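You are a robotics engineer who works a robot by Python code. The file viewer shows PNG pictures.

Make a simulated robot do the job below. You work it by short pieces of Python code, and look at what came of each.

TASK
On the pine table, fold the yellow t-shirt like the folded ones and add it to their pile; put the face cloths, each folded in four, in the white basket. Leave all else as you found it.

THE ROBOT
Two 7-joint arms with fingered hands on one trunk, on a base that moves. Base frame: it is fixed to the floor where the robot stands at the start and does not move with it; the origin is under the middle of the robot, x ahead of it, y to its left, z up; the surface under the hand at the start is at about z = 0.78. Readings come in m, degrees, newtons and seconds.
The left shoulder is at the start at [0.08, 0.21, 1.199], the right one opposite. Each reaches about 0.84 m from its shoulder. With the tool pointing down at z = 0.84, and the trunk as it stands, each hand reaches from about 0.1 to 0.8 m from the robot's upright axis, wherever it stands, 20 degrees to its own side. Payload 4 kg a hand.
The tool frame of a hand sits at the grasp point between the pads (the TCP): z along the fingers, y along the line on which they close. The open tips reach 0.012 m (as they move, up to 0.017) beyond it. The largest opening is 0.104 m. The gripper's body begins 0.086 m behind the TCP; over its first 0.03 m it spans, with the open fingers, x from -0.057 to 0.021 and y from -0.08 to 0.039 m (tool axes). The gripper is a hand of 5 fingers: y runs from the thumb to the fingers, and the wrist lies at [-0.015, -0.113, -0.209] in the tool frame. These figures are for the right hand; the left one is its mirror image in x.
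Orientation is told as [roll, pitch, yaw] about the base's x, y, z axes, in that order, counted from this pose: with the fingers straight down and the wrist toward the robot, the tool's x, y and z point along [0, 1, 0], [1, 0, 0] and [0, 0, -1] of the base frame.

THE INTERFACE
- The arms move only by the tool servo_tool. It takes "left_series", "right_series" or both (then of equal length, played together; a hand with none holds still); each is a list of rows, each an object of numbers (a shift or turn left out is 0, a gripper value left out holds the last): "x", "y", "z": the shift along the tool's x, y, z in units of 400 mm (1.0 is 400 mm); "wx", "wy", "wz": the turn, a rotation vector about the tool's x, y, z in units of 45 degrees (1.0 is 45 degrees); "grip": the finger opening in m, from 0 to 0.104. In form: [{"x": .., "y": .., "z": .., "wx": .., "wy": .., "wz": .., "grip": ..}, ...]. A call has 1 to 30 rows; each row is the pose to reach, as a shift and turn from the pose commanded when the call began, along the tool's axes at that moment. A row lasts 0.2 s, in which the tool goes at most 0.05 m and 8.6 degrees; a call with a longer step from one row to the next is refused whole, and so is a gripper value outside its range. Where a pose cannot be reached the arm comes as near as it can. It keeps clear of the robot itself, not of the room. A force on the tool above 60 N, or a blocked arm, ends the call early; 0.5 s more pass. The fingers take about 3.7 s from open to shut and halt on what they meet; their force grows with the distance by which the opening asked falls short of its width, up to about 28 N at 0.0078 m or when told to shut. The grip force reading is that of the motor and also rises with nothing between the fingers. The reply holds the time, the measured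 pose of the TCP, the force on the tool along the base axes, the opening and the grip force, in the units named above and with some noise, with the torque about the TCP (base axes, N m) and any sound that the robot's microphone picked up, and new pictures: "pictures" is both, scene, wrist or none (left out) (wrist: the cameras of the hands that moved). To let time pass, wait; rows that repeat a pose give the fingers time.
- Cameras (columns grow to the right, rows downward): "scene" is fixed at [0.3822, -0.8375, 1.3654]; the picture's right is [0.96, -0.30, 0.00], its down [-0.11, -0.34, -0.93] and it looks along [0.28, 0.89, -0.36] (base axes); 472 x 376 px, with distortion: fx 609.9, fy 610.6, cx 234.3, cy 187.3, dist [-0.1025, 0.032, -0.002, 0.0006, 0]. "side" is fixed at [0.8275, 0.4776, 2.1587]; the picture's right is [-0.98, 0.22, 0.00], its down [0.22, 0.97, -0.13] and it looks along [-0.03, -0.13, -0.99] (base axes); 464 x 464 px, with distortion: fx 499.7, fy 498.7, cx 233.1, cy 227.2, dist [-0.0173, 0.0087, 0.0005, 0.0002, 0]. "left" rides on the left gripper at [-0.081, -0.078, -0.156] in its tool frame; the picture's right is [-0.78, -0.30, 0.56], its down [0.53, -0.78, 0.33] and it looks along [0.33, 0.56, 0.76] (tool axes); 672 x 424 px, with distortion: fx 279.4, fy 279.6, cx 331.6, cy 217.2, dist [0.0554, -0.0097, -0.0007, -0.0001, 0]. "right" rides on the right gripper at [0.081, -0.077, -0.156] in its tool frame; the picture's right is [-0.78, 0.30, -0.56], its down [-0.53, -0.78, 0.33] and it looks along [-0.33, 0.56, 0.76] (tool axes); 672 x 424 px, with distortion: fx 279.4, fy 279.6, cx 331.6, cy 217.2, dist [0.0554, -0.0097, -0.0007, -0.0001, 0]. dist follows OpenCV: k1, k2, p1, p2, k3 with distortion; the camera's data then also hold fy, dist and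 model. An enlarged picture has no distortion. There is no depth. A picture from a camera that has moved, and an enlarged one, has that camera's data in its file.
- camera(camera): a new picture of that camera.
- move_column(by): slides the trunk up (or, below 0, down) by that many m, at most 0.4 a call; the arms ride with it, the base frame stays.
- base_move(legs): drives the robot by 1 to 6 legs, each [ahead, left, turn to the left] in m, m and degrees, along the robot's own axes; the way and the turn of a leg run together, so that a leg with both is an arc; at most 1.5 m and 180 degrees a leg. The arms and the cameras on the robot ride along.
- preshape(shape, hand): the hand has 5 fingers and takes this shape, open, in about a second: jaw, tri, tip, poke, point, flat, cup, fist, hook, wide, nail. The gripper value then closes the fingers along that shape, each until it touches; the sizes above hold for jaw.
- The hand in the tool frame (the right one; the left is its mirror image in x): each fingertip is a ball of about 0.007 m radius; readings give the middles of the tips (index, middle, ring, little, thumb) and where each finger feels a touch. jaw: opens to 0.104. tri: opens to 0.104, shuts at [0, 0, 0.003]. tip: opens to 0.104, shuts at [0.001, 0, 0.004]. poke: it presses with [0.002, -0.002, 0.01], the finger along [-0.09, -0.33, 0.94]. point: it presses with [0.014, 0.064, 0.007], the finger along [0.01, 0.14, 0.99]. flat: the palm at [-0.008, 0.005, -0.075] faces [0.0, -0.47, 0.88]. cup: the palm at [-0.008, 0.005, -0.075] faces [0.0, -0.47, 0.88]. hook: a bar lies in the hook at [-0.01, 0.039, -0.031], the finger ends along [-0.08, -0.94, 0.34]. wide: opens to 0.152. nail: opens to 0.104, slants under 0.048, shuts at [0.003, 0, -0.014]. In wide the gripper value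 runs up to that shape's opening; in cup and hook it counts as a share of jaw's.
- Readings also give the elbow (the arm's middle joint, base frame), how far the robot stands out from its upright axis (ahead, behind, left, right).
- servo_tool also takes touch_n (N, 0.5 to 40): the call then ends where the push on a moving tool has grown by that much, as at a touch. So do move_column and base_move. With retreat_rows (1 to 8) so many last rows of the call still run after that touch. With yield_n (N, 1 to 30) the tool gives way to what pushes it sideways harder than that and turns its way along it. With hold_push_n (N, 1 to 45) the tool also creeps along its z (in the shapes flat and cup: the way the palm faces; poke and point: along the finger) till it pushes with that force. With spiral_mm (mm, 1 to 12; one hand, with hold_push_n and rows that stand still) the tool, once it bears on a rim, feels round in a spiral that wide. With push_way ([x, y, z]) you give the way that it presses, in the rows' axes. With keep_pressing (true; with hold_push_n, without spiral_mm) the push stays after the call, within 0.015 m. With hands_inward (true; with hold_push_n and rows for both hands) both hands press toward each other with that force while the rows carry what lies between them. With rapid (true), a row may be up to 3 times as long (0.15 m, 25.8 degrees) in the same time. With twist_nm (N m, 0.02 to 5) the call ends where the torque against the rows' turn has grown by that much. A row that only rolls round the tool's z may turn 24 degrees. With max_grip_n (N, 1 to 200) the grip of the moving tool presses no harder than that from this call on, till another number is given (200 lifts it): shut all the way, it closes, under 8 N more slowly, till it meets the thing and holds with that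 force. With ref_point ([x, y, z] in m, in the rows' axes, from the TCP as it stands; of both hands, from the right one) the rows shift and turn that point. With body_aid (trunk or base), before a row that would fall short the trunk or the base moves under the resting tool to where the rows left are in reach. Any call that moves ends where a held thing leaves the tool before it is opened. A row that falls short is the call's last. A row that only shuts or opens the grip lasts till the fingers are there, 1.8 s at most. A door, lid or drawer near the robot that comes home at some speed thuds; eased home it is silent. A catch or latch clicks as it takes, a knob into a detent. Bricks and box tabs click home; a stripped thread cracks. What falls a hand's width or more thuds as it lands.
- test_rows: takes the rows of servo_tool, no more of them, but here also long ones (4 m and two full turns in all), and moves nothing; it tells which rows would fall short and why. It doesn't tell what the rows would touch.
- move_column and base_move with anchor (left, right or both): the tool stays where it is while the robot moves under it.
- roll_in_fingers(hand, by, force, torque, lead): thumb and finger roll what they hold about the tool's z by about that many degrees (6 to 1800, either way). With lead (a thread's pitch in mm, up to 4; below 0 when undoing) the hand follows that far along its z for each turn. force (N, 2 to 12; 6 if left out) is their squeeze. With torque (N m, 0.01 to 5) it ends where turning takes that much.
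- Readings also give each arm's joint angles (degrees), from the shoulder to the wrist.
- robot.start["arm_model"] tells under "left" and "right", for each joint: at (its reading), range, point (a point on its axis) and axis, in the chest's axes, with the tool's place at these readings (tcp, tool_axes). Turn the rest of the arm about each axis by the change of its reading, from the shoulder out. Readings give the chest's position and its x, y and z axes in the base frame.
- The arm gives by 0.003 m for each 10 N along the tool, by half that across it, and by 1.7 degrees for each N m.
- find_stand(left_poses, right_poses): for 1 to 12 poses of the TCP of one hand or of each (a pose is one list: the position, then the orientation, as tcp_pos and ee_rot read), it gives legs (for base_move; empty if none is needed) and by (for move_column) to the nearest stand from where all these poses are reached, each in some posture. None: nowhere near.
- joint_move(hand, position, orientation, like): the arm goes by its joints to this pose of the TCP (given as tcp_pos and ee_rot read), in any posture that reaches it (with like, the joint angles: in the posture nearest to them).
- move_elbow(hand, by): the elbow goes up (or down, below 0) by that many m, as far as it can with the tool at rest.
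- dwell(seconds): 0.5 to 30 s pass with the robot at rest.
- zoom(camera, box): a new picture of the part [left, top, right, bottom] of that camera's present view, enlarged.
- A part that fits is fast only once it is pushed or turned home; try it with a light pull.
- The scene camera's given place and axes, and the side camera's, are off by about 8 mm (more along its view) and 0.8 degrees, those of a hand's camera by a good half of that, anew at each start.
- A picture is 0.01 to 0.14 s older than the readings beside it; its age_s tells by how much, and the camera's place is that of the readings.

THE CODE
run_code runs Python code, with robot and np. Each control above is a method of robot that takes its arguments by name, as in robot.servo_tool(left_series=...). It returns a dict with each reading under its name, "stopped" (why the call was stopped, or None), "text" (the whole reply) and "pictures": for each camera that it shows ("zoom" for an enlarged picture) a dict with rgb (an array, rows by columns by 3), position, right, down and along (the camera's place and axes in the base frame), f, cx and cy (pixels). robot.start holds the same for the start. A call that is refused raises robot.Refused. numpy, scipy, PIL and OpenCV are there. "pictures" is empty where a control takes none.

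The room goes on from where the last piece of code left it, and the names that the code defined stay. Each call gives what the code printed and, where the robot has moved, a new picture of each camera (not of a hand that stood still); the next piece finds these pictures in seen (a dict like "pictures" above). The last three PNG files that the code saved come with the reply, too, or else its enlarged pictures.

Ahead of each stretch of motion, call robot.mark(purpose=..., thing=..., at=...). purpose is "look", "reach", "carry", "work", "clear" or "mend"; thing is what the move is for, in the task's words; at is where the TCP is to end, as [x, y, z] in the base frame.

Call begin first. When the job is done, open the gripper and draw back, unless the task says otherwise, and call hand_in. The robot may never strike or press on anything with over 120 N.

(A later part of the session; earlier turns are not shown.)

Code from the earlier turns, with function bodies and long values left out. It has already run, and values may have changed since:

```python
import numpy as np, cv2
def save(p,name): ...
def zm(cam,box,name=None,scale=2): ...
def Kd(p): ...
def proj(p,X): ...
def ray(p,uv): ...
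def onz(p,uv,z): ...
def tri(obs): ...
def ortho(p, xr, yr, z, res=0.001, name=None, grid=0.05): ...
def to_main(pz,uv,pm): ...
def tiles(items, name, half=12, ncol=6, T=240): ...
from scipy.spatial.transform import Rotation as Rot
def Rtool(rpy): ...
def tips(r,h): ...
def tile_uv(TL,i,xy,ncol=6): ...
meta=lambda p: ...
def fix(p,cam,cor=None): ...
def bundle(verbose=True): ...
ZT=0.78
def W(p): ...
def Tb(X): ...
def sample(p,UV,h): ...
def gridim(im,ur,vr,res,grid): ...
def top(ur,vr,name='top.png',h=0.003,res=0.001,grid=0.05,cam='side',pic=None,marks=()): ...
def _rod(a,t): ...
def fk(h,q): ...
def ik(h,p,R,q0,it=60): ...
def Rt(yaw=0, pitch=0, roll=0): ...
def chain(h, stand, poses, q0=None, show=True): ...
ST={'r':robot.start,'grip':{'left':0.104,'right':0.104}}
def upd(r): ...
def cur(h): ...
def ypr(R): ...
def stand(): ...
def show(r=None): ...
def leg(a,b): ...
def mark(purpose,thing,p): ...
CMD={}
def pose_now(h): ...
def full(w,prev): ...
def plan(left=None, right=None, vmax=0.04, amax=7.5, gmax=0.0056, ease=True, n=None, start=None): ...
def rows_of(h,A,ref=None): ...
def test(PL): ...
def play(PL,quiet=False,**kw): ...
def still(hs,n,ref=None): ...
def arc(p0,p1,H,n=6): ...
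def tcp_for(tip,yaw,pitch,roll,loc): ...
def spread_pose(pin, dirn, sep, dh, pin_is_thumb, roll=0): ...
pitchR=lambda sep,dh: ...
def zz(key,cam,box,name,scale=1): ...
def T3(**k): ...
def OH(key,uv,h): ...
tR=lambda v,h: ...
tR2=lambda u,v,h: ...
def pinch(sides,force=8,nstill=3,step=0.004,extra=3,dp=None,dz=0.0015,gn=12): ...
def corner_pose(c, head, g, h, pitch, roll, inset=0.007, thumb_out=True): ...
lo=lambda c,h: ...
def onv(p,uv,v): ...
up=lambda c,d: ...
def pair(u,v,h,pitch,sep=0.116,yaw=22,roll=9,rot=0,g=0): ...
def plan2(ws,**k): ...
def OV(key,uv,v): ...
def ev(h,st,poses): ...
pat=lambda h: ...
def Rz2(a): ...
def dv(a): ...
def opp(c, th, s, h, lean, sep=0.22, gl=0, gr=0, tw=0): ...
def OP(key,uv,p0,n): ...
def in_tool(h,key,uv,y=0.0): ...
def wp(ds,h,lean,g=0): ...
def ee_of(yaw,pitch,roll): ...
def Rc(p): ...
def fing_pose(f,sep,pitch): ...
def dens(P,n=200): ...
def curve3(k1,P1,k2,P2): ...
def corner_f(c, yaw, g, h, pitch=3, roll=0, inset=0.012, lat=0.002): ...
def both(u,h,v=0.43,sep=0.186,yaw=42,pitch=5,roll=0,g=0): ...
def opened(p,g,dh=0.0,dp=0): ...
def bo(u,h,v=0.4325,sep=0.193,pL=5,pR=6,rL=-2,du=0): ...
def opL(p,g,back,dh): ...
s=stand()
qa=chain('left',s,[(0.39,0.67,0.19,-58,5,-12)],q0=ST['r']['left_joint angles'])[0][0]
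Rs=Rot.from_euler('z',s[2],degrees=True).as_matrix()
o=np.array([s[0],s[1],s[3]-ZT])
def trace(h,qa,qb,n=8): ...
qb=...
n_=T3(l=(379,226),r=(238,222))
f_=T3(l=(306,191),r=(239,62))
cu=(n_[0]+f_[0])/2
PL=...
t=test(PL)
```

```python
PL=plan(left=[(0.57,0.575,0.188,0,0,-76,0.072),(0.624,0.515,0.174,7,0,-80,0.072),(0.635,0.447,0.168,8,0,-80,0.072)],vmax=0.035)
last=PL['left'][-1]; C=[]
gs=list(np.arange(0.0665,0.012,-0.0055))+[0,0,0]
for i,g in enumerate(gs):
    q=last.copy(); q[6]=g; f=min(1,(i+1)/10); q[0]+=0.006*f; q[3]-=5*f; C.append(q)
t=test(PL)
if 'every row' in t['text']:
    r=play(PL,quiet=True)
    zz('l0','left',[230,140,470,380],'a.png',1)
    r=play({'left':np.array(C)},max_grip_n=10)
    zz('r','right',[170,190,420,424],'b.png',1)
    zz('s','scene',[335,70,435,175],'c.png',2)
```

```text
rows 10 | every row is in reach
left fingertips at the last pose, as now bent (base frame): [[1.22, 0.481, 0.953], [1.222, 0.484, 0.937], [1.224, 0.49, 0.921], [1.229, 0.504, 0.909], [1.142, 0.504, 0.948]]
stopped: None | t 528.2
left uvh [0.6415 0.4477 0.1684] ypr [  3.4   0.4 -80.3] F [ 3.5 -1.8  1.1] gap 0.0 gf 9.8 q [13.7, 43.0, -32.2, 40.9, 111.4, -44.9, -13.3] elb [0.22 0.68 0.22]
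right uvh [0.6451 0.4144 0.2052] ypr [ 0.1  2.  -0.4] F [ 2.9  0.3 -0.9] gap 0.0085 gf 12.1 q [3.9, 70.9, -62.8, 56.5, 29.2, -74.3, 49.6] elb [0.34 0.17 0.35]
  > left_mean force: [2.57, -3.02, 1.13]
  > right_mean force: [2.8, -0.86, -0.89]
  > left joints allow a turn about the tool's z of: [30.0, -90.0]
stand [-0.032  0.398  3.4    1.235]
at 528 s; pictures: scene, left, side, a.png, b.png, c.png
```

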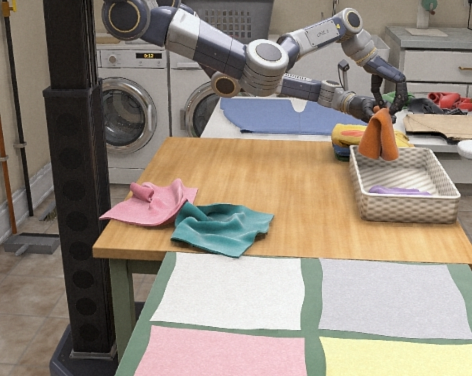

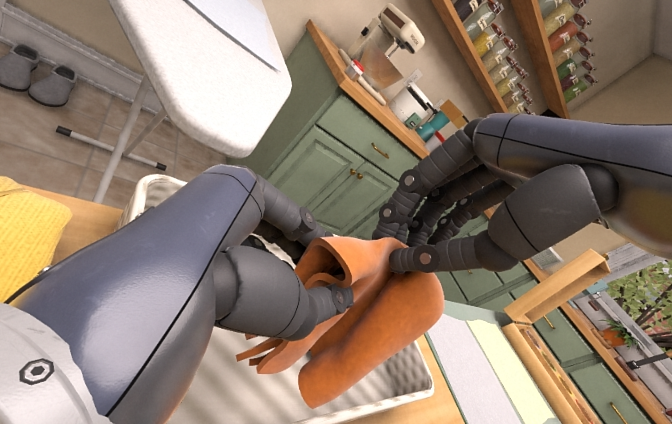

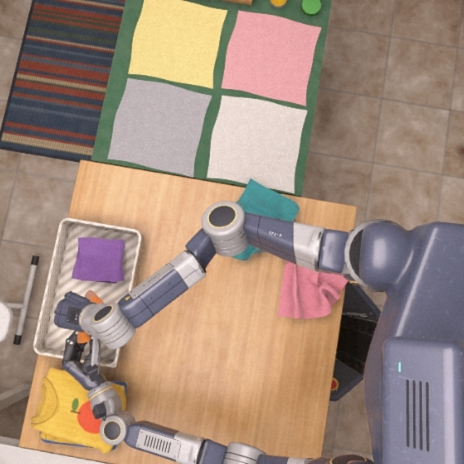

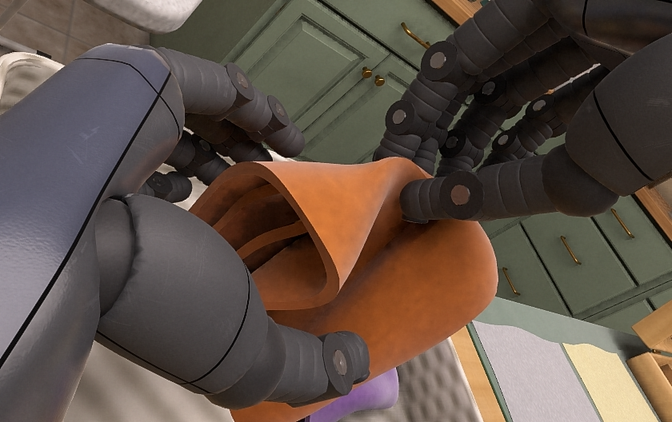

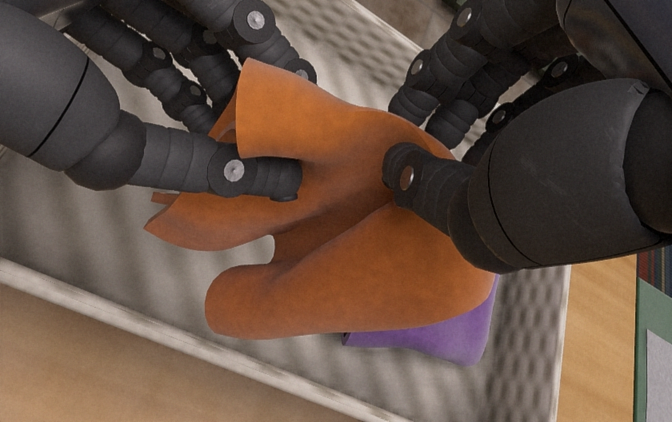

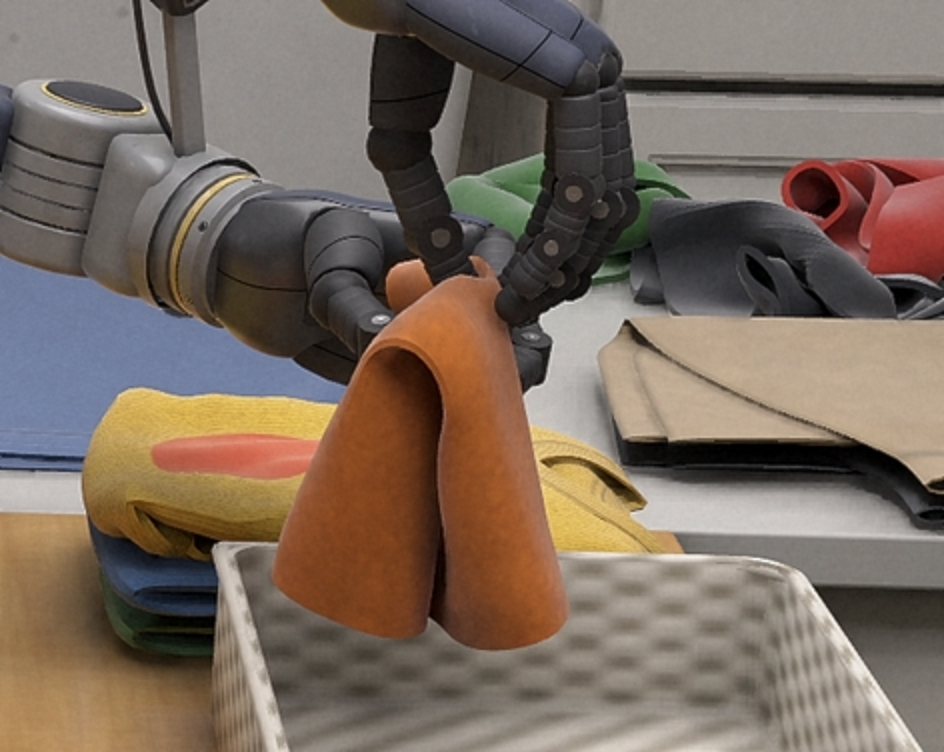

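```python
print(r['text'])
zz('l','left',[230,190,450,410],'a.png',1)
zz('t','side',[55,300,125,370],'b.png',2)
```

```text
t: 528.2
left_tcp_pos: [1.19, 0.4944, 0.9484]
left_ee_rot: [-80.3, -0.4, -19.0]
left_wrist_force: [2.6, -3.0, 1.1]
left_mean force: [2.57, -3.02, 1.13]
left_wrist_torque: [0.24, 0.05, 0.01]
left_finger_gap: 0.0
left_grasp_force: 9.8
left_shape: jaw
left_fingertips: [[-0.0061, 0.0084, 0.0052], [0.0103, 0.006, 0.0053], [0.0278, 0.0001, 0.0001], [0.0428, 0.0015, -0.0124], [-0.0012, -0.0142, 0.004]]
left_joint angles: [13.7, 43.0, -32.2, 40.9, 111.4, -44.9, -13.3]
left_elbow: [0.883, 0.868, 1.004]
right_tcp_pos: [1.1806, 0.4622, 0.9852]
right_ee_rot: [-0.4, -2.0, -22.3]
right_wrist_force: [2.8, -0.8, -0.9]
right_mean force: [2.8, -0.86, -0.89]
right_wrist_torque: [0.25, 0.42, 0.12]
right_finger_gap: 0.0085
right_grasp_force: 12.1
right_shape: jaw
right_fingertips: [[0.0064, 0.0118, 0.0039], [-0.0107, 0.0126, 0.0041], [-0.0266, 0.0067, 0.0], [-0.0415, 0.0081, -0.0131], [0.0013, -0.0079, 0.0019]]
right_joint angles: [3.9, 70.9, -62.8, 56.5, 29.2, -74.3, 49.6]
right_elbow: [0.804, 0.353, 1.128]
left joints allow a turn about the tool's z of: [30.0, -90.0]
trunk travel left (down, up): [-0.61, 0.23]
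robot x, y, heading: [0.5487, 0.7047, -19.0]
stands out: [0.73, 0.27, 0.33, 0.32]
chest position: [0.5499, 0.7026, 1.2349]
chest axes: [[0.9446, -0.3282, -0.0036], [0.3282, 0.9446, -0.0003], [0.0035, -0.0009, 1.0]]
at 528 s; pictures: a.png, b.png
```

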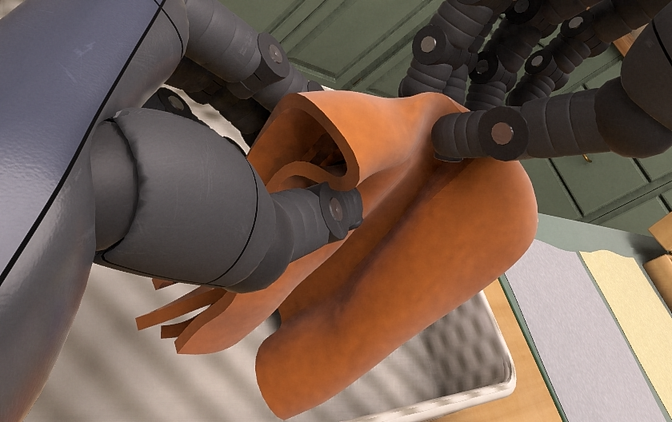

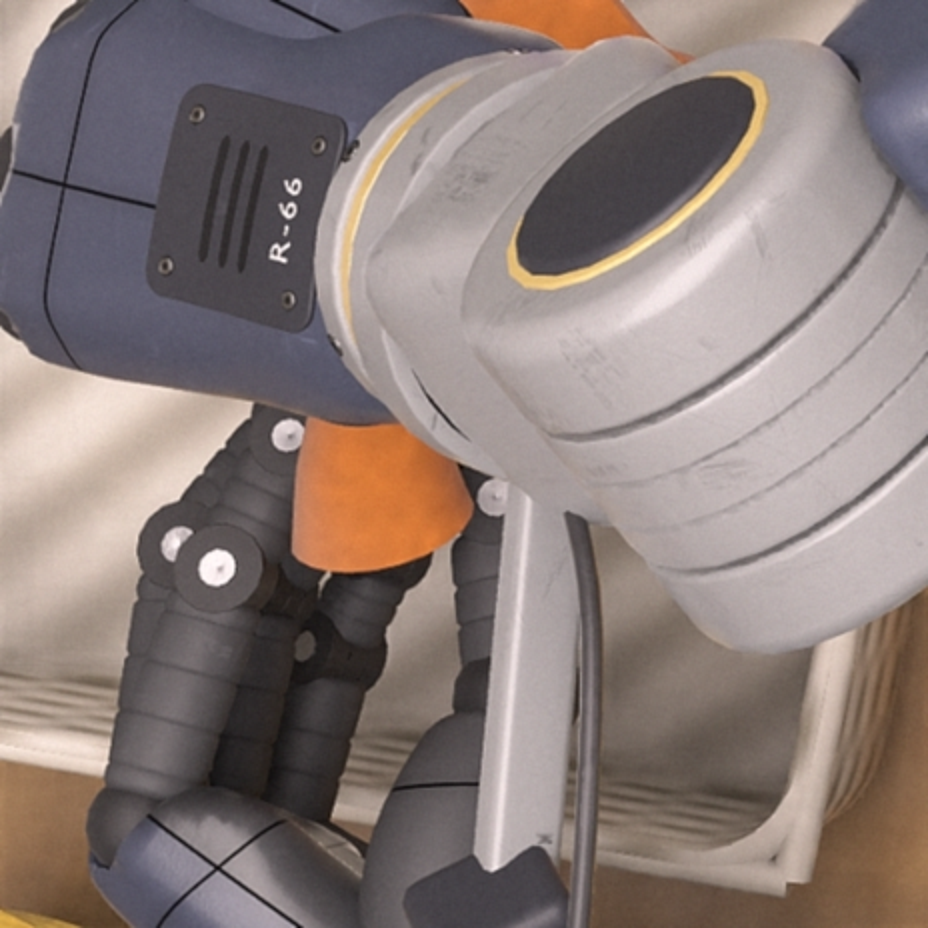

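```python
p=pose_now('right'); A=[]
for g,dh in [(0.012,0),(0.0175,0),(0.023,0),(0.0285,0.001),(0.034,0.003),(0.0395,0.007),(0.045,0.014),(0.048,0.022),(0.048,0.028)]:
    q=p.copy(); q[6]=g; q[2]-=dh; q[0]-=0.004*dh/0.028; q[1]-=0.002*dh/0.028; A.append(q)
PL={'right':np.array(A)}
t=test(PL)
if 'every row' in t['text']:
    r=play(PL)
    zz('l','left',[250,190,490,424],'a.png',1)
    zz('r','right',[170,170,420,424],'b.png',1)
    zz('s','scene',[335,80,435,185],'c.png',2)
```

```text
rows 9 | every row is in reach
right fingertips at the last pose, as now bent (base frame): [[1.189, 0.464, 0.954], [1.184, 0.448, 0.954], [1.173, 0.436, 0.958], [1.168, 0.421, 0.971], [1.17, 0.467, 0.955]]
stopped: None | t 531.8
left uvh [0.6413 0.4476 0.1683] ypr [  3.4   0.5 -80.3] F [ 2.7 -2.   1.1] gap 0.0 gf 10.7 q [13.7, 43.0, -32.2, 41.0, 111.3, -44.9, -13.3] elb [0.21 0.68 0.22]
right uvh [0.6412 0.4141 0.1778] ypr [ 0.1  2.  -0.4] F [ 2.3 -1.6  1.2] gap 0.0461 gf 0.0 q [4.1, 67.8, -63.7, 56.7, 27.0, -72.0, 50.8] elb [0.33 0.17 0.33]
  > right joints allow a turn about the tool's z of: [60.0, -80.0]
stand [-0.032  0.398  3.4    1.235]
at 533 s; pictures: scene, right, side, a.png, b.png, c.png
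```

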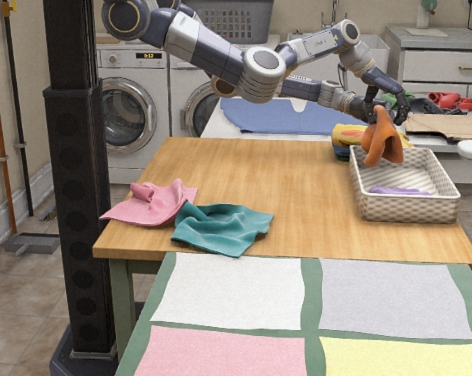

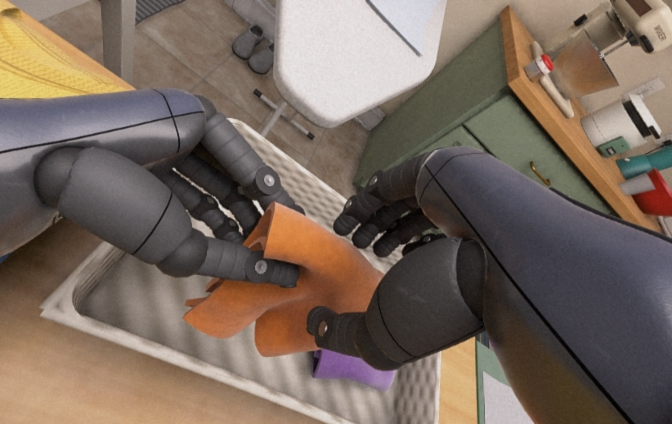

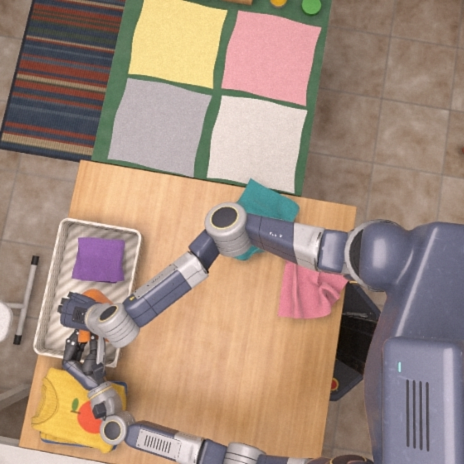

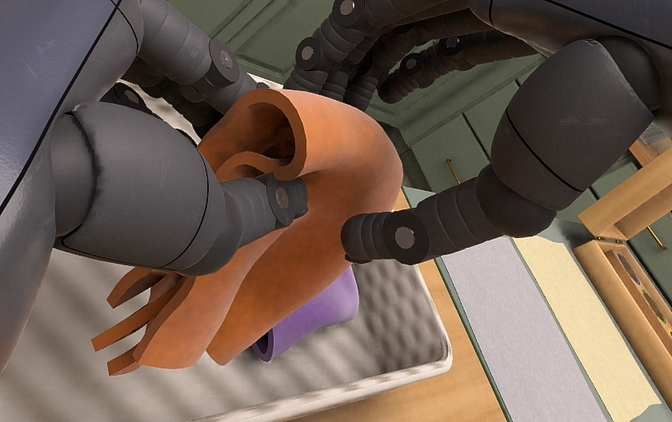

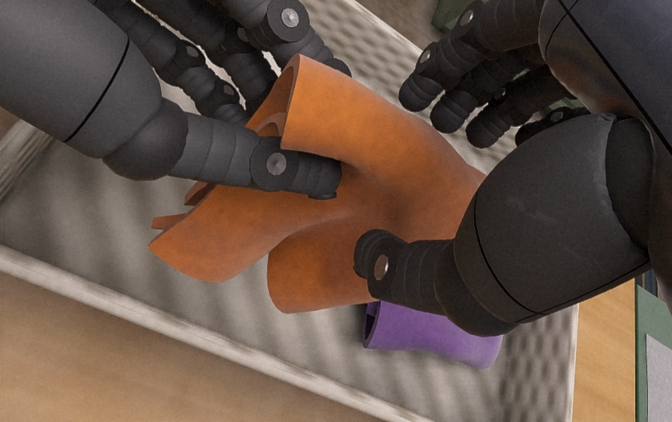

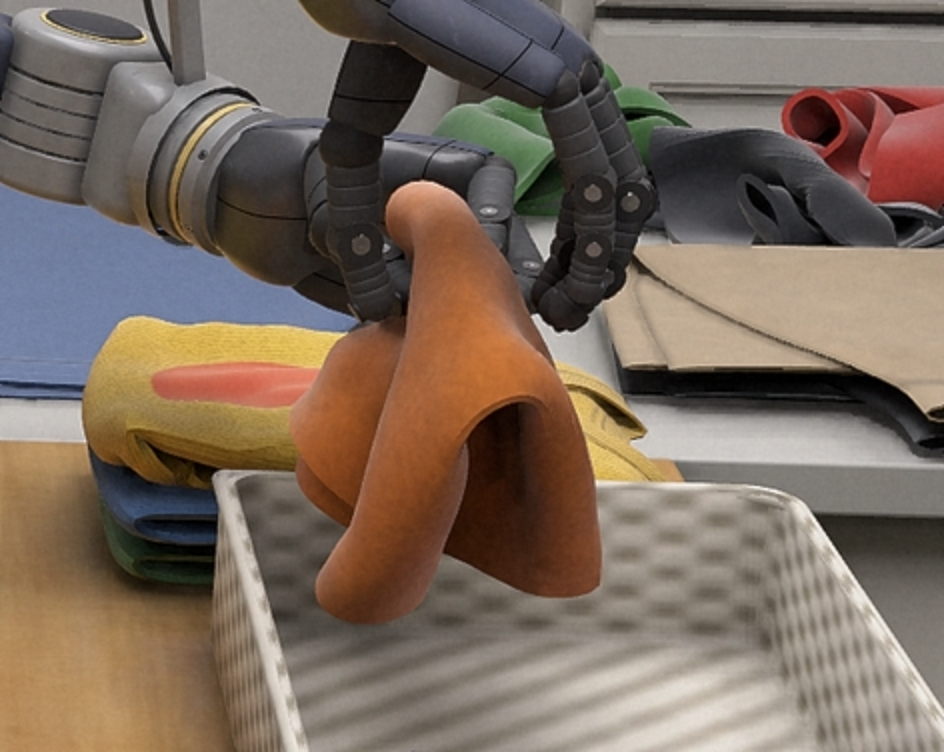

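```python
zz('t','side',[55,275,125,345],'a.png',2)
zz('r2','right',[250,180,420,400],'b.png',1)
T3(r=(295,70),l=(268,92))
for v in (0.36,0.37,0.38): print(v,OV('s',(510,398),v).round(3))
for uv in [(345,75),(380,97),(420,122),(450,145),(478,172)]:
    print(uv,OP('r',uv,(0.645,0,0),(1,0,0)).round(3),OP('r',uv,(0.655,0,0),(1,0,0)).round(3))
for uv in [(330,95),(365,110),(395,145),(403,180)]:
    print('l',uv,OP('l',uv,(0.635,0,0),(1,0,0)).round(3),OP('l',uv,(0.645,0,0),(1,0,0)).round(3))
T3(s=(325,605),l=(218,365)); T3(s=(295,420),r=(205,280))
```

```text
[0.6415 0.471  0.194 ] [np.float64(0.0016), np.float64(0.0016)]
0.36 [0.652 0.36  0.156]
0.37 [0.653 0.37  0.153]
0.38 [0.655 0.38  0.15 ]
(345, 75) [0.645 0.457 0.199] [0.655 0.453 0.185]
(380, 97) [0.645 0.444 0.2  ] [0.655 0.438 0.185]
(420, 122) [0.645 0.428 0.201] [0.655 0.42  0.186]
(450, 145) [0.645 0.413 0.199] [0.655 0.403 0.185]
(478, 172) [0.645 0.396 0.195] [0.655 0.384 0.18 ]
l (330, 95) [0.635 0.461 0.209] [0.645 0.446 0.2  ]
l (365, 110) [0.635 0.442 0.208] [0.645 0.424 0.199]
l (395, 145) [0.635 0.407 0.197] [0.645 0.384 0.187]
l (403, 180) [0.635 0.372 0.177] [0.645 0.345 0.165]
[0.5983 0.3966 0.0653] [np.float64(0.0018), np.float64(0.0018)]
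[0.5895 0.449  0.1189] [np.float64(0.0009), np.float64(0.0009)]
at 533 s; pictures: a.png, b.png
```

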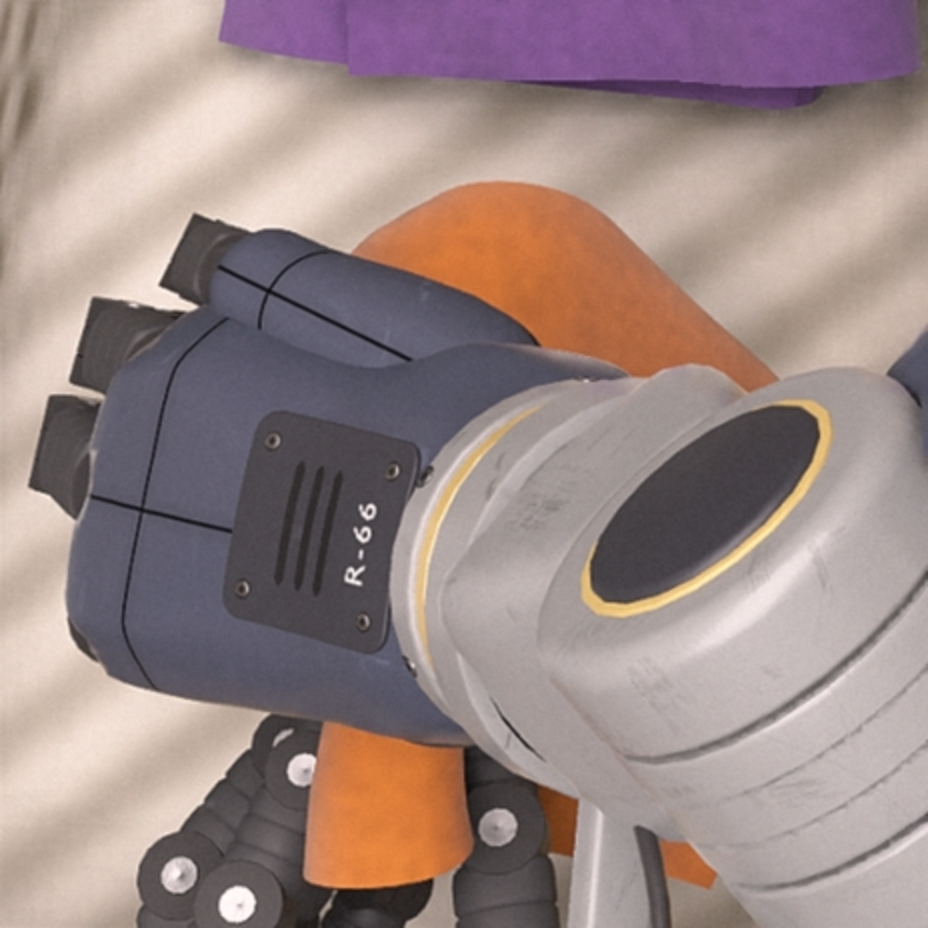

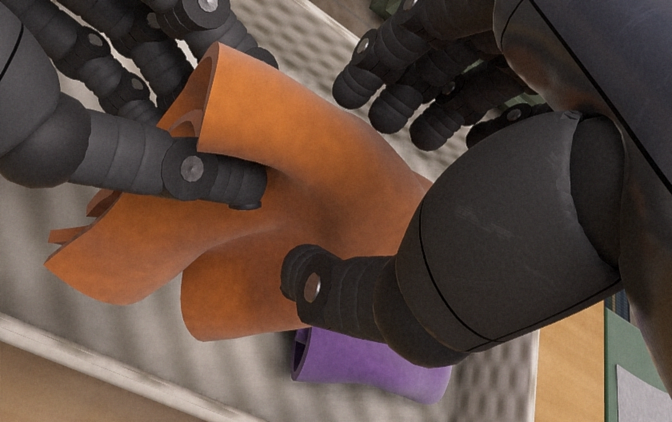

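```python
p=pose_now('right'); tgt=np.array([0.6415,0.4155,0.163,0,2,16]); A=[]
gs=[0.048,0.046,0.0405,0.035,0.0295,0.024,0.0185,0.013,0,0,0]
for i,g in enumerate(gs):
    f=min(1,(i+1)/3); A.append(np.r_[p[:6]*(1-f)+tgt*f,g])
PL={'right':np.array(A)}
t=test(PL)
if 'every row' in t['text']:
    r=play(PL,max_grip_n=9)
    print(r['right_fingertips'])
    zz('l','left',[250,190,490,424],'a.png',1)
    zz('r','right',[170,170,420,424],'b.png',1)
    zz('s','scene',[335,80,435,185],'c.png',2)
```

```text
rows 11 | every row is in reach
right fingertips at the last pose, as now bent (base frame): [[1.209, 0.459, 0.941], [1.203, 0.444, 0.937], [1.196, 0.428, 0.936], [1.191, 0.41, 0.943], [1.148, 0.477, 0.939]]
stopped: None | t 536.0
left uvh [0.6416 0.4477 0.1683] ypr [  3.5   0.5 -80.3] F [ 4.7 -2.3  0.7] gap 0.0 gf 9.8 q [13.8, 43.0, -32.3, 41.1, 111.3, -44.7, -13.1] elb [0.21 0.68 0.22]
right uvh [0.6415 0.4151 0.1632] ypr [-0.4  1.8 16.1] F [ 0.4 -0.3  1.7] gap 0.0158 gf 9.2 q [11.9, 60.7, -59.8, 62.0, 32.5, -60.7, 50.8] elb [0.31 0.13 0.3 ]
  > left_mean force: [2.88, -3.9, 0.69]
  > right_mean force: [0.85, -0.41, 1.55]
  > right joints allow a turn about the tool's z of: [70.0, -80.0]
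stand [-0.032  0.398  3.4    1.234]
[[0.0068, 0.0138, 0.0026], [-0.0109, 0.0147, 0.0042], [-0.027, 0.0107, 0.0007], [-0.0425, 0.0117, -0.0122], [0.0009, -0.011, 0.0021]]
at 536 s; pictures: scene, right, side, a.png, b.png, c.png
```

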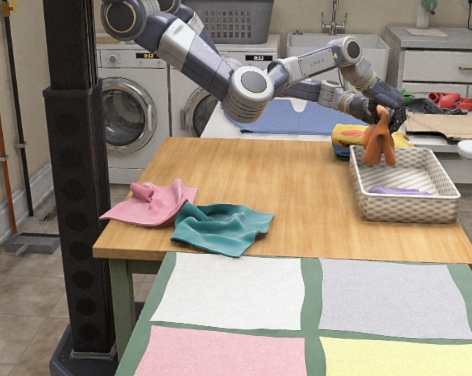

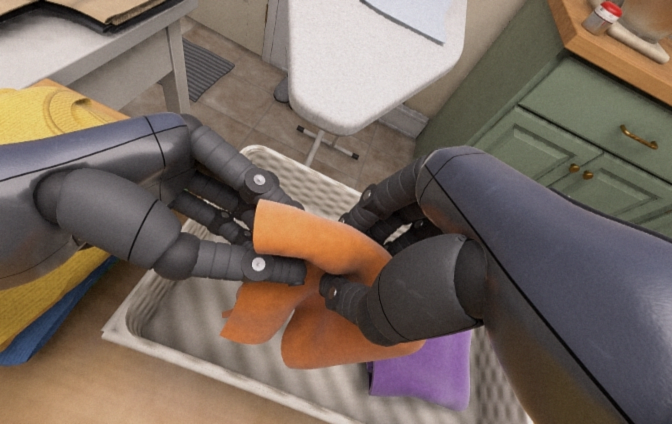

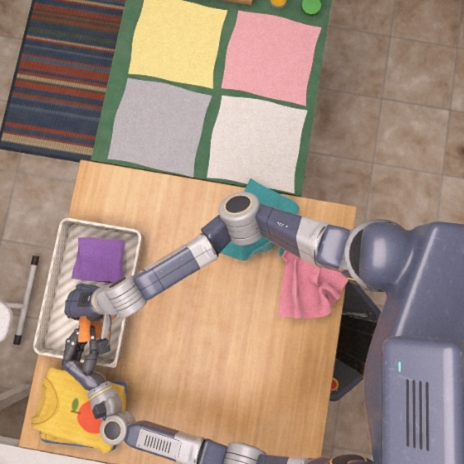

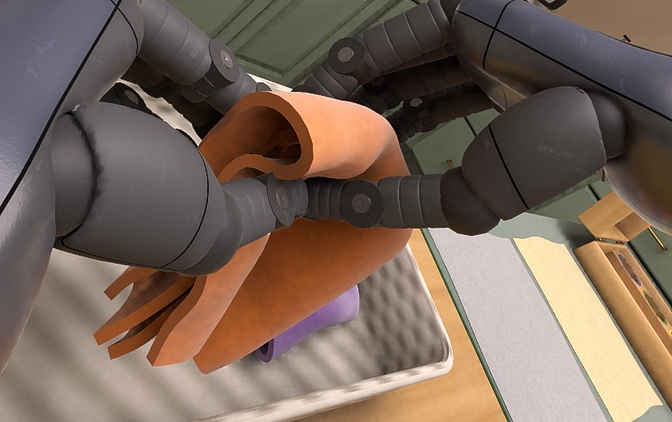

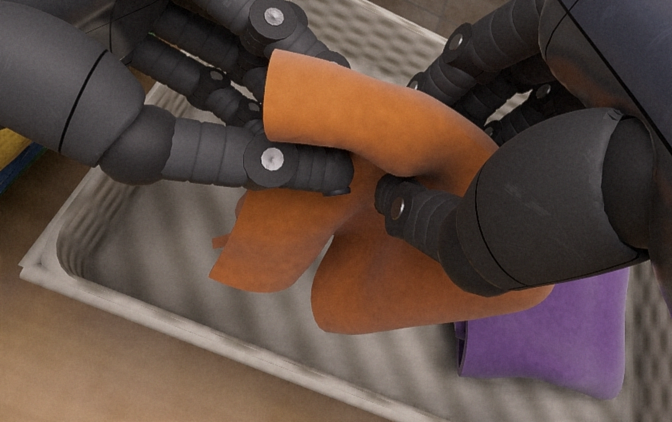

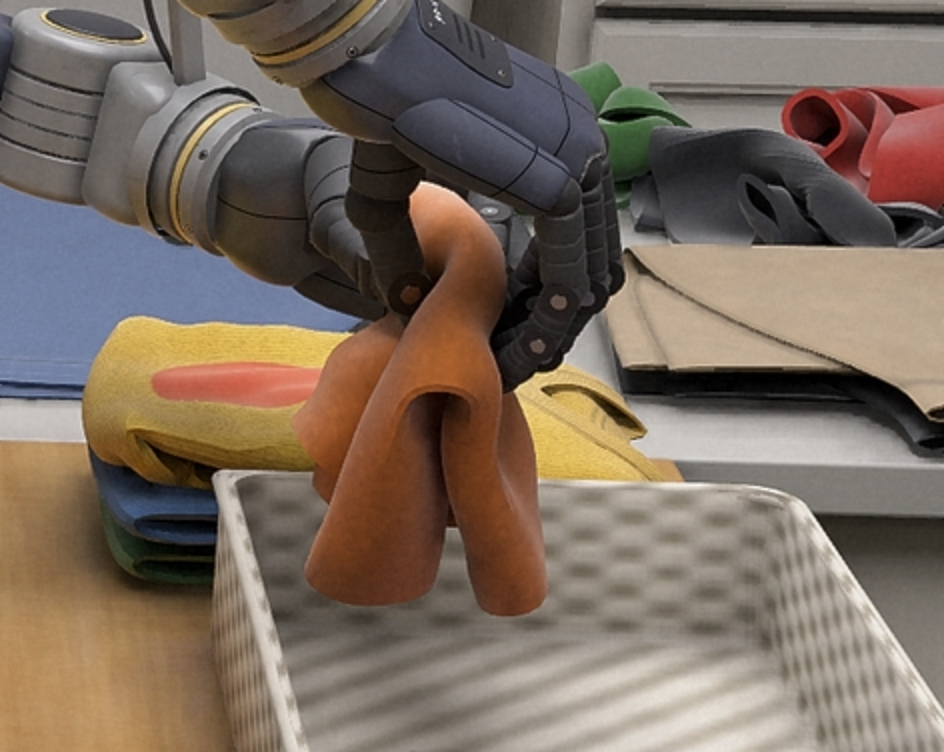

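```python
L=pose_now('left'); Rr=pose_now('right'); A=[]
for g,dvv in [(0.012,0),(0.0175,0),(0.023,0.002),(0.0285,0.006),(0.034,0.014),(0.0395,0.028),(0.045,0.05)]:
    q=L.copy(); q[6]=g; q[1]+=dvv; A.append(q)
A=np.array(A)
B=plan2([((0.60,0.57,0.185,-5,0,-72,0.045),(0.655,0.42,0.172,0,6,9,0)),((0.46,0.66,0.19,-30,3,-45,0.04),(0.70,0.44,0.17,0,15,0,0))],start={'left':A[-1],'right':Rr},vmax=0.035)
PL={'left':np.vstack([A,B['left']]),'right':np.vstack([np.array([Rr]*len(A)),B['right']])}
t=test(PL)
if 'every row' in t['text']:
    r=play(PL,max_grip_n=9)
    zz('l','left',[180,60,380,240],'a.png',1)
    zz('r','right',[170,170,420,424],'b.png',1)
    zz('s','scene',[355,95,455,195],'c.png',2)
```

```text
rows 17 | every row is in reach
left fingertips at the last pose, as now bent (base frame): [[1.101, 0.75, 0.972], [1.11, 0.757, 0.96], [1.12, 0.77, 0.952], [1.135, 0.781, 0.95], [1.091, 0.77, 0.969]]
right fingertips at the last pose, as now bent (base frame): [[1.256, 0.465, 0.95], [1.25, 0.45, 0.949], [1.241, 0.436, 0.951], [1.233, 0.422, 0.964], [1.232, 0.47, 0.945]]
stopped: None | t 541.5
left uvh [0.4603 0.6599 0.1911] ypr [-30.1   2.7 -44.9] F [ 0.5 -1.2  3.1] gap 0.041 gf 0.0 q [53.3, 50.6, -49.4, 64.5, 93.7, -90.9, -21.6] elb [0.14 0.81 0.25]
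right uvh [0.6992 0.4395 0.1693] ypr [-0.  15.2  0.1] F [2.6 0.3 0.5] gap 0.0128 gf 8.7 q [-2.1, 67.4, -65.3, 45.0, 14.4, -56.0, 58.9] elb [0.33 0.2  0.33]
  > left joints allow a turn about the tool's z of: [50.0, -150.0]
  > right joints allow a turn about the tool's z of: [40.0, -70.0]
stand [-0.032  0.398  3.4    1.236]
at 542 s; pictures: scene, right, left, side, a.png, b.png, c.png
```

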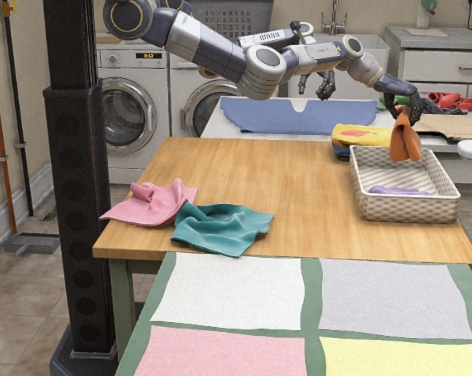

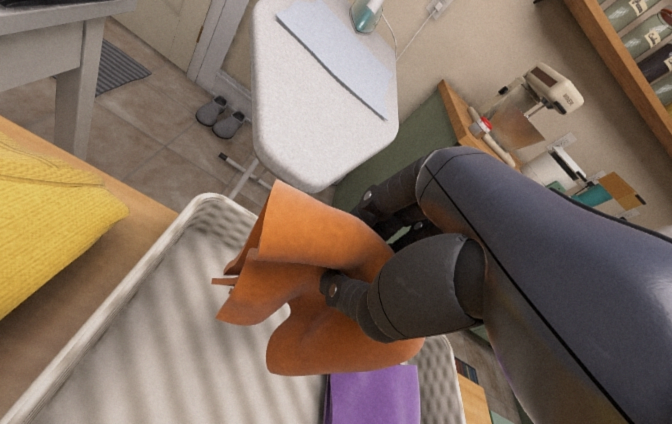

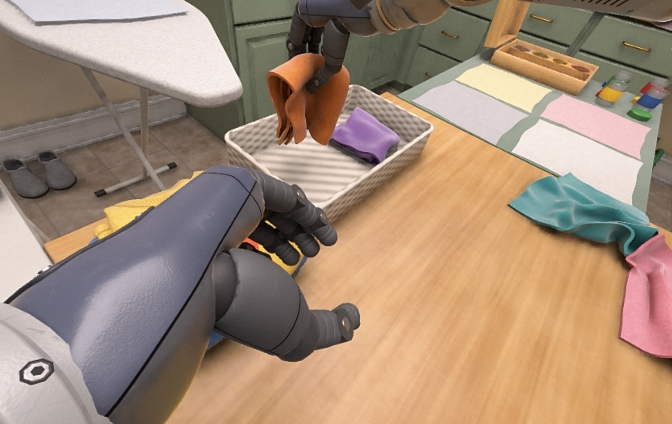

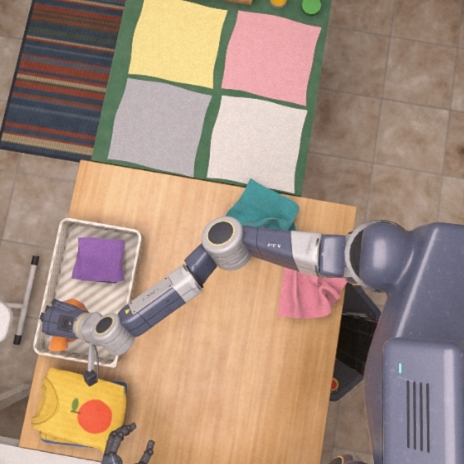

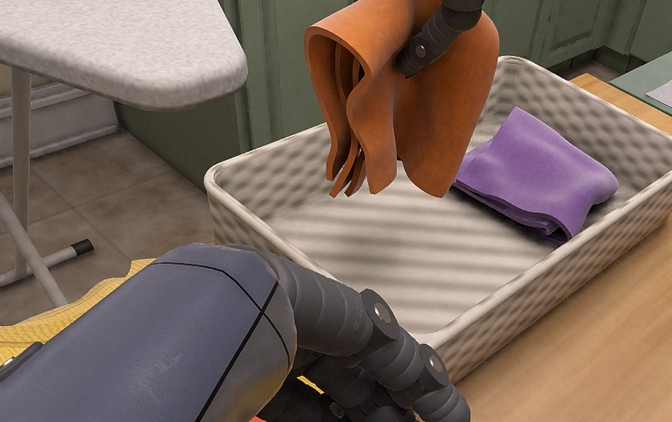

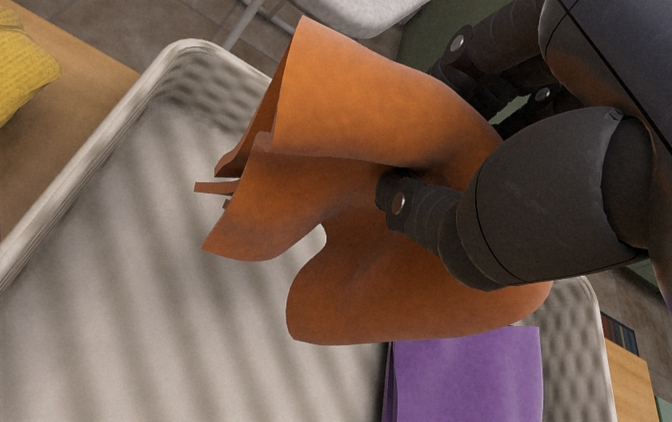

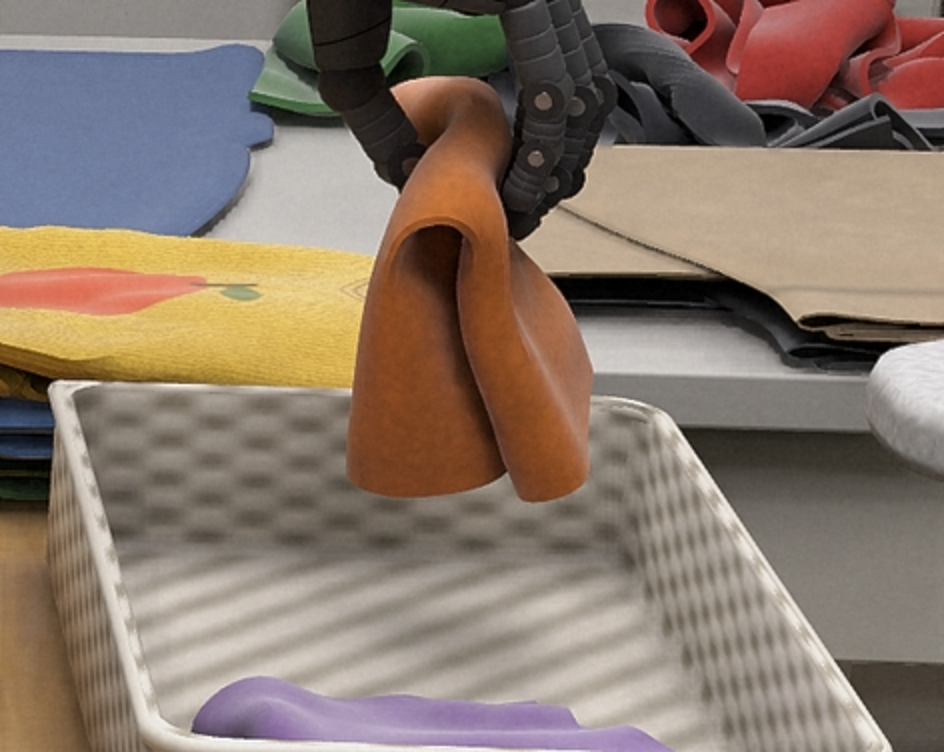

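```python
print('spine end'); T3(l=(442,198),r=(296,340),s=(352,484))
print('ply1'); T3(l=(374,194),r=(203,248))
print('ply2'); T3(l=(349,197),r=(224,202))
print('ply3'); T3(l=(333,197),r=(195,187))
print('ply4'); T3(l=(331,182),r=(216,176))
print('apex'); T3(l=(400,160),r=(322,226))
print('crease left'); T3(l=(325,28),r=(292,50))
for v in (0.37,0.385,0.40): print(v,OV('s',(525,500),v).round(3),OV('s',(435,220),v).round(3))
zz('t','side',[30,275,110,360],'a.png',2)
```

```text
spine end
[0.6645 0.4207 0.073 ] [np.float64(0.0003), np.float64(0.001), np.float64(0.0012)]
ply1
[0.6736 0.4804 0.0956] [np.float64(0.0003), np.float64(0.0003)]
ply2
[0.704 0.476 0.075] [np.float64(0.0014), np.float64(0.0014)]
ply3
[0.7006 0.4924 0.0834] [np.float64(0.0004), np.float64(0.0004)]
ply4
[0.7072 0.4877 0.0892] [np.float64(0.0002), np.float64(0.0002)]
apex
[0.7071 0.4281 0.0861] [np.float64(0.0043), np.float64(0.0043)]
crease left
[0.6933 0.502  0.1953] [np.float64(0.0026), np.float64(0.0026)]
0.37 [0.714 0.37  0.087] [0.675 0.37  0.183]
0.385 [0.717 0.385 0.082] [0.678 0.385 0.179]
0.4 [0.72  0.4   0.077] [0.68  0.4   0.174]
at 542 s; pictures: a.png
```

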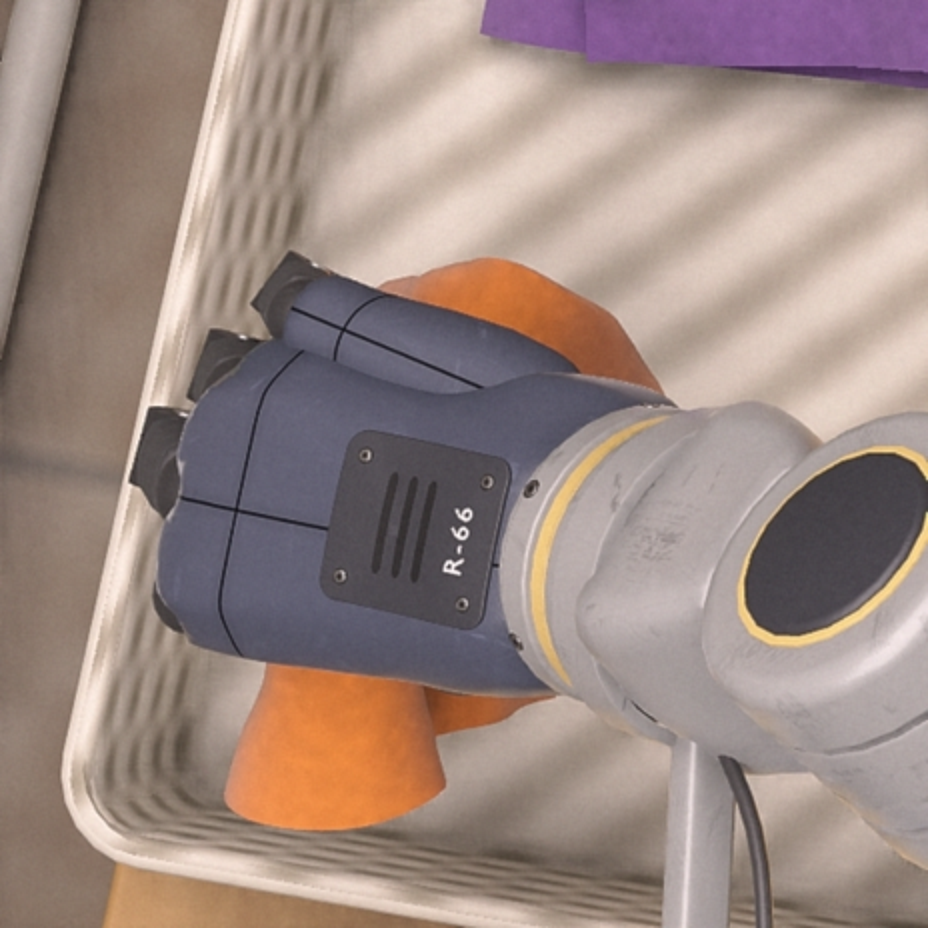

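```python
mark('carry','orange face cloth',(0.715,0.436,0.04))
PL=plan(right=[(0.643,0.436,0.177,0,-3,0,0)],vmax=0.022,amax=6)
t=test(PL)
if 'every row' in t['text']:
    r=play(PL,quiet=True,max_grip_n=9)
    r=upd(robot.move_column(by=-0.06))
    PL=plan(right=[(0.652,0.436,0.104,0,-3,0,0),(0.685,0.436,0.094,0,2,0,0),(0.718,0.436,0.082,0,8,0,0)],vmax=0.015)
    t=test(PL)
    if 'every row' in t['text']:
        r=play(PL,max_grip_n=9)
    zz('l','left',[160,30,380,230],'a.png',1)
    zz('r','right',[130,170,420,424],'b.png',1)
    zz('s','scene',[355,120,455,210],'c.png',2)
```

```text
rows 6 | every row is in reach
right fingertips at the last pose, as now bent (base frame): [[1.203, 0.484, 0.952], [1.196, 0.467, 0.952], [1.186, 0.455, 0.956], [1.182, 0.439, 0.969], [1.179, 0.488, 0.956]]
rows 8 | every row is in reach
right fingertips at the last pose, as now bent (base frame): [[1.272, 0.455, 0.859], [1.265, 0.439, 0.86], [1.255, 0.426, 0.861], [1.249, 0.411, 0.875], [1.247, 0.46, 0.858]]
stopped: None | t 547.9
left uvh [0.4601 0.6599 0.1315] ypr [-30.1   2.7 -45. ] F [ 1.3 -0.7  0.4] gap 0.041 gf 0.1 q [53.3, 50.6, -49.3, 64.6, 93.7, -90.9, -21.5] elb [0.14 0.81 0.19]
right uvh [0.7188 0.4374 0.0812] ypr [0.1 8.1 0.1] F [ 2.2 -0.9  1.7] gap 0.0128 gf 9.2 q [-9.7, 71.6, -61.1, 24.8, 24.8, -49.4, 47.8] elb [0.34 0.24 0.29]
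  > right joints allow a turn about the tool's z of: [20.0, -40.0]
stand [-0.032  0.398  3.4    1.176]
at 548 s; pictures: scene, right, left, side, a.png, b.png, c.png
```

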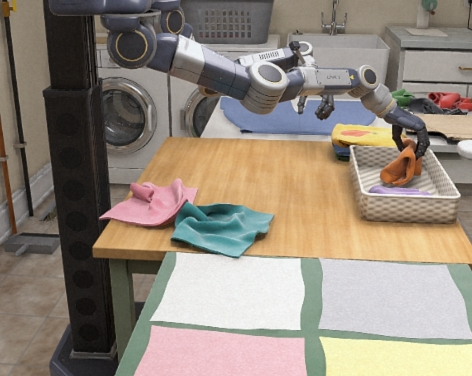

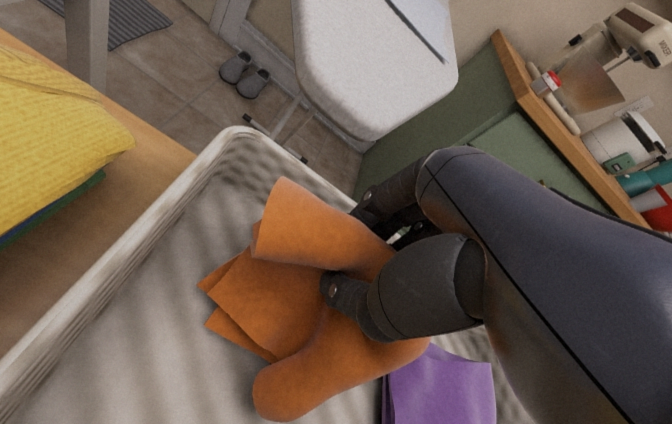

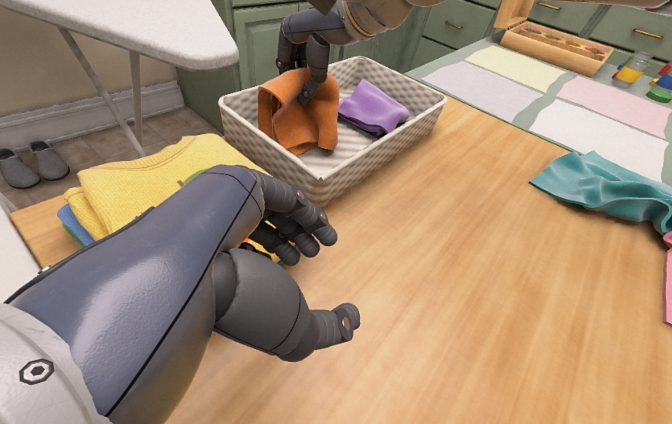

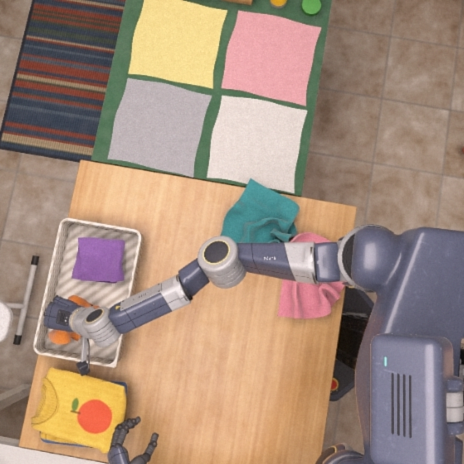

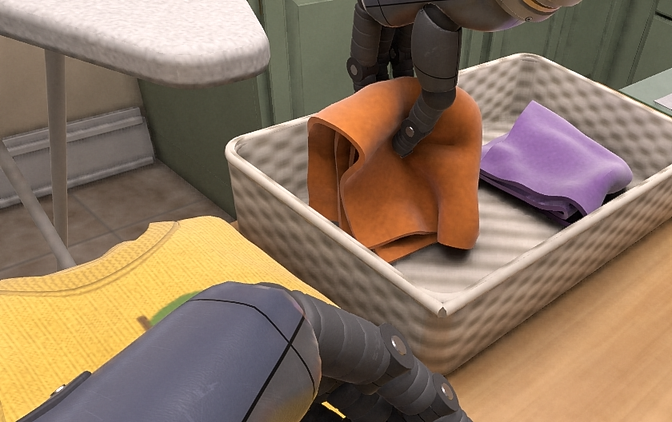

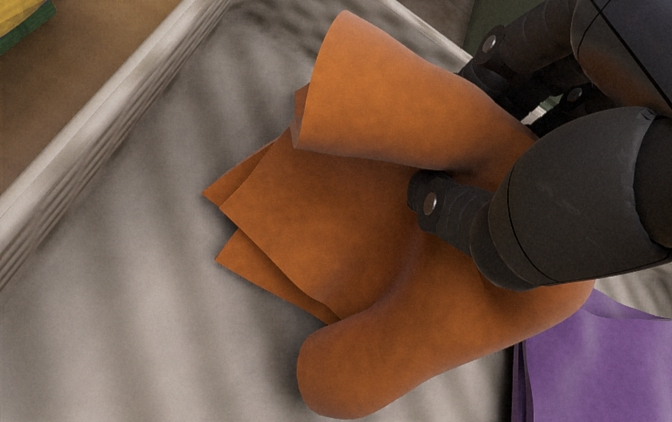

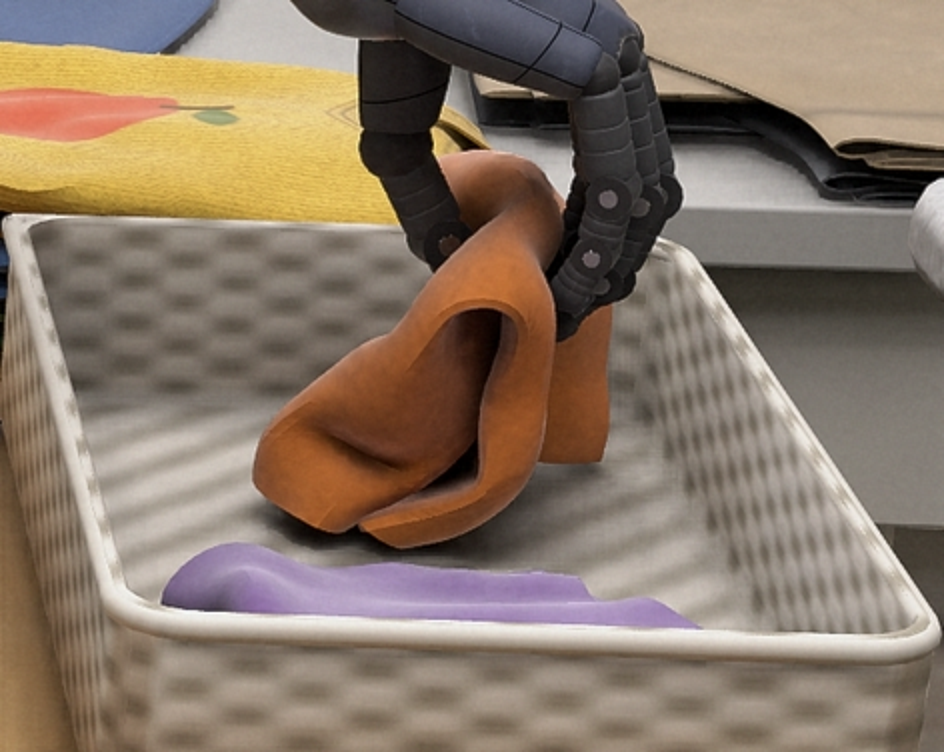

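```python
print('ply4'); T3(s=(602,460),l=(311,208)); 
for v in (0.47,0.485,0.5): print(OV('s',(602,460),v).round(3),OV('s',(540,463),v).round(3))
print('ply1'); T3(r=(219,207),l=(369,250))
print('ply2'); T3(r=(215,260),l=(390,262))
print('ply3',OH('r',(202,193),0.012).round(3))
print('spine', OH('s',(335,530),0.01).round(3),OH('s',(400,547),0.01).round(3))
zz('t','side',[30,285,110,365],'a.png',2)
zz('l2','left',[245,60,345,165],'b.png',1)
```

```text
ply4
[0.7646 0.4802 0.0115] [np.float64(0.0005), np.float64(0.0005)]
[0.762 0.47  0.015] [0.742 0.47  0.013]
[0.765 0.485 0.009] [0.746 0.485 0.008]
[0.769 0.5   0.004] [0.749 0.5   0.002]
ply1
[0.6899 0.4899 0.0206] [np.float64(0.0026), np.float64(0.0026)]
ply2
[0.675  0.4812 0.0143] [np.float64(0.0018), np.float64(0.0018)]
ply3 [0.697 0.499 0.012]
spine [0.669 0.411 0.01 ] [0.687 0.398 0.01 ]
at 548 s; pictures: a.png, b.png
```

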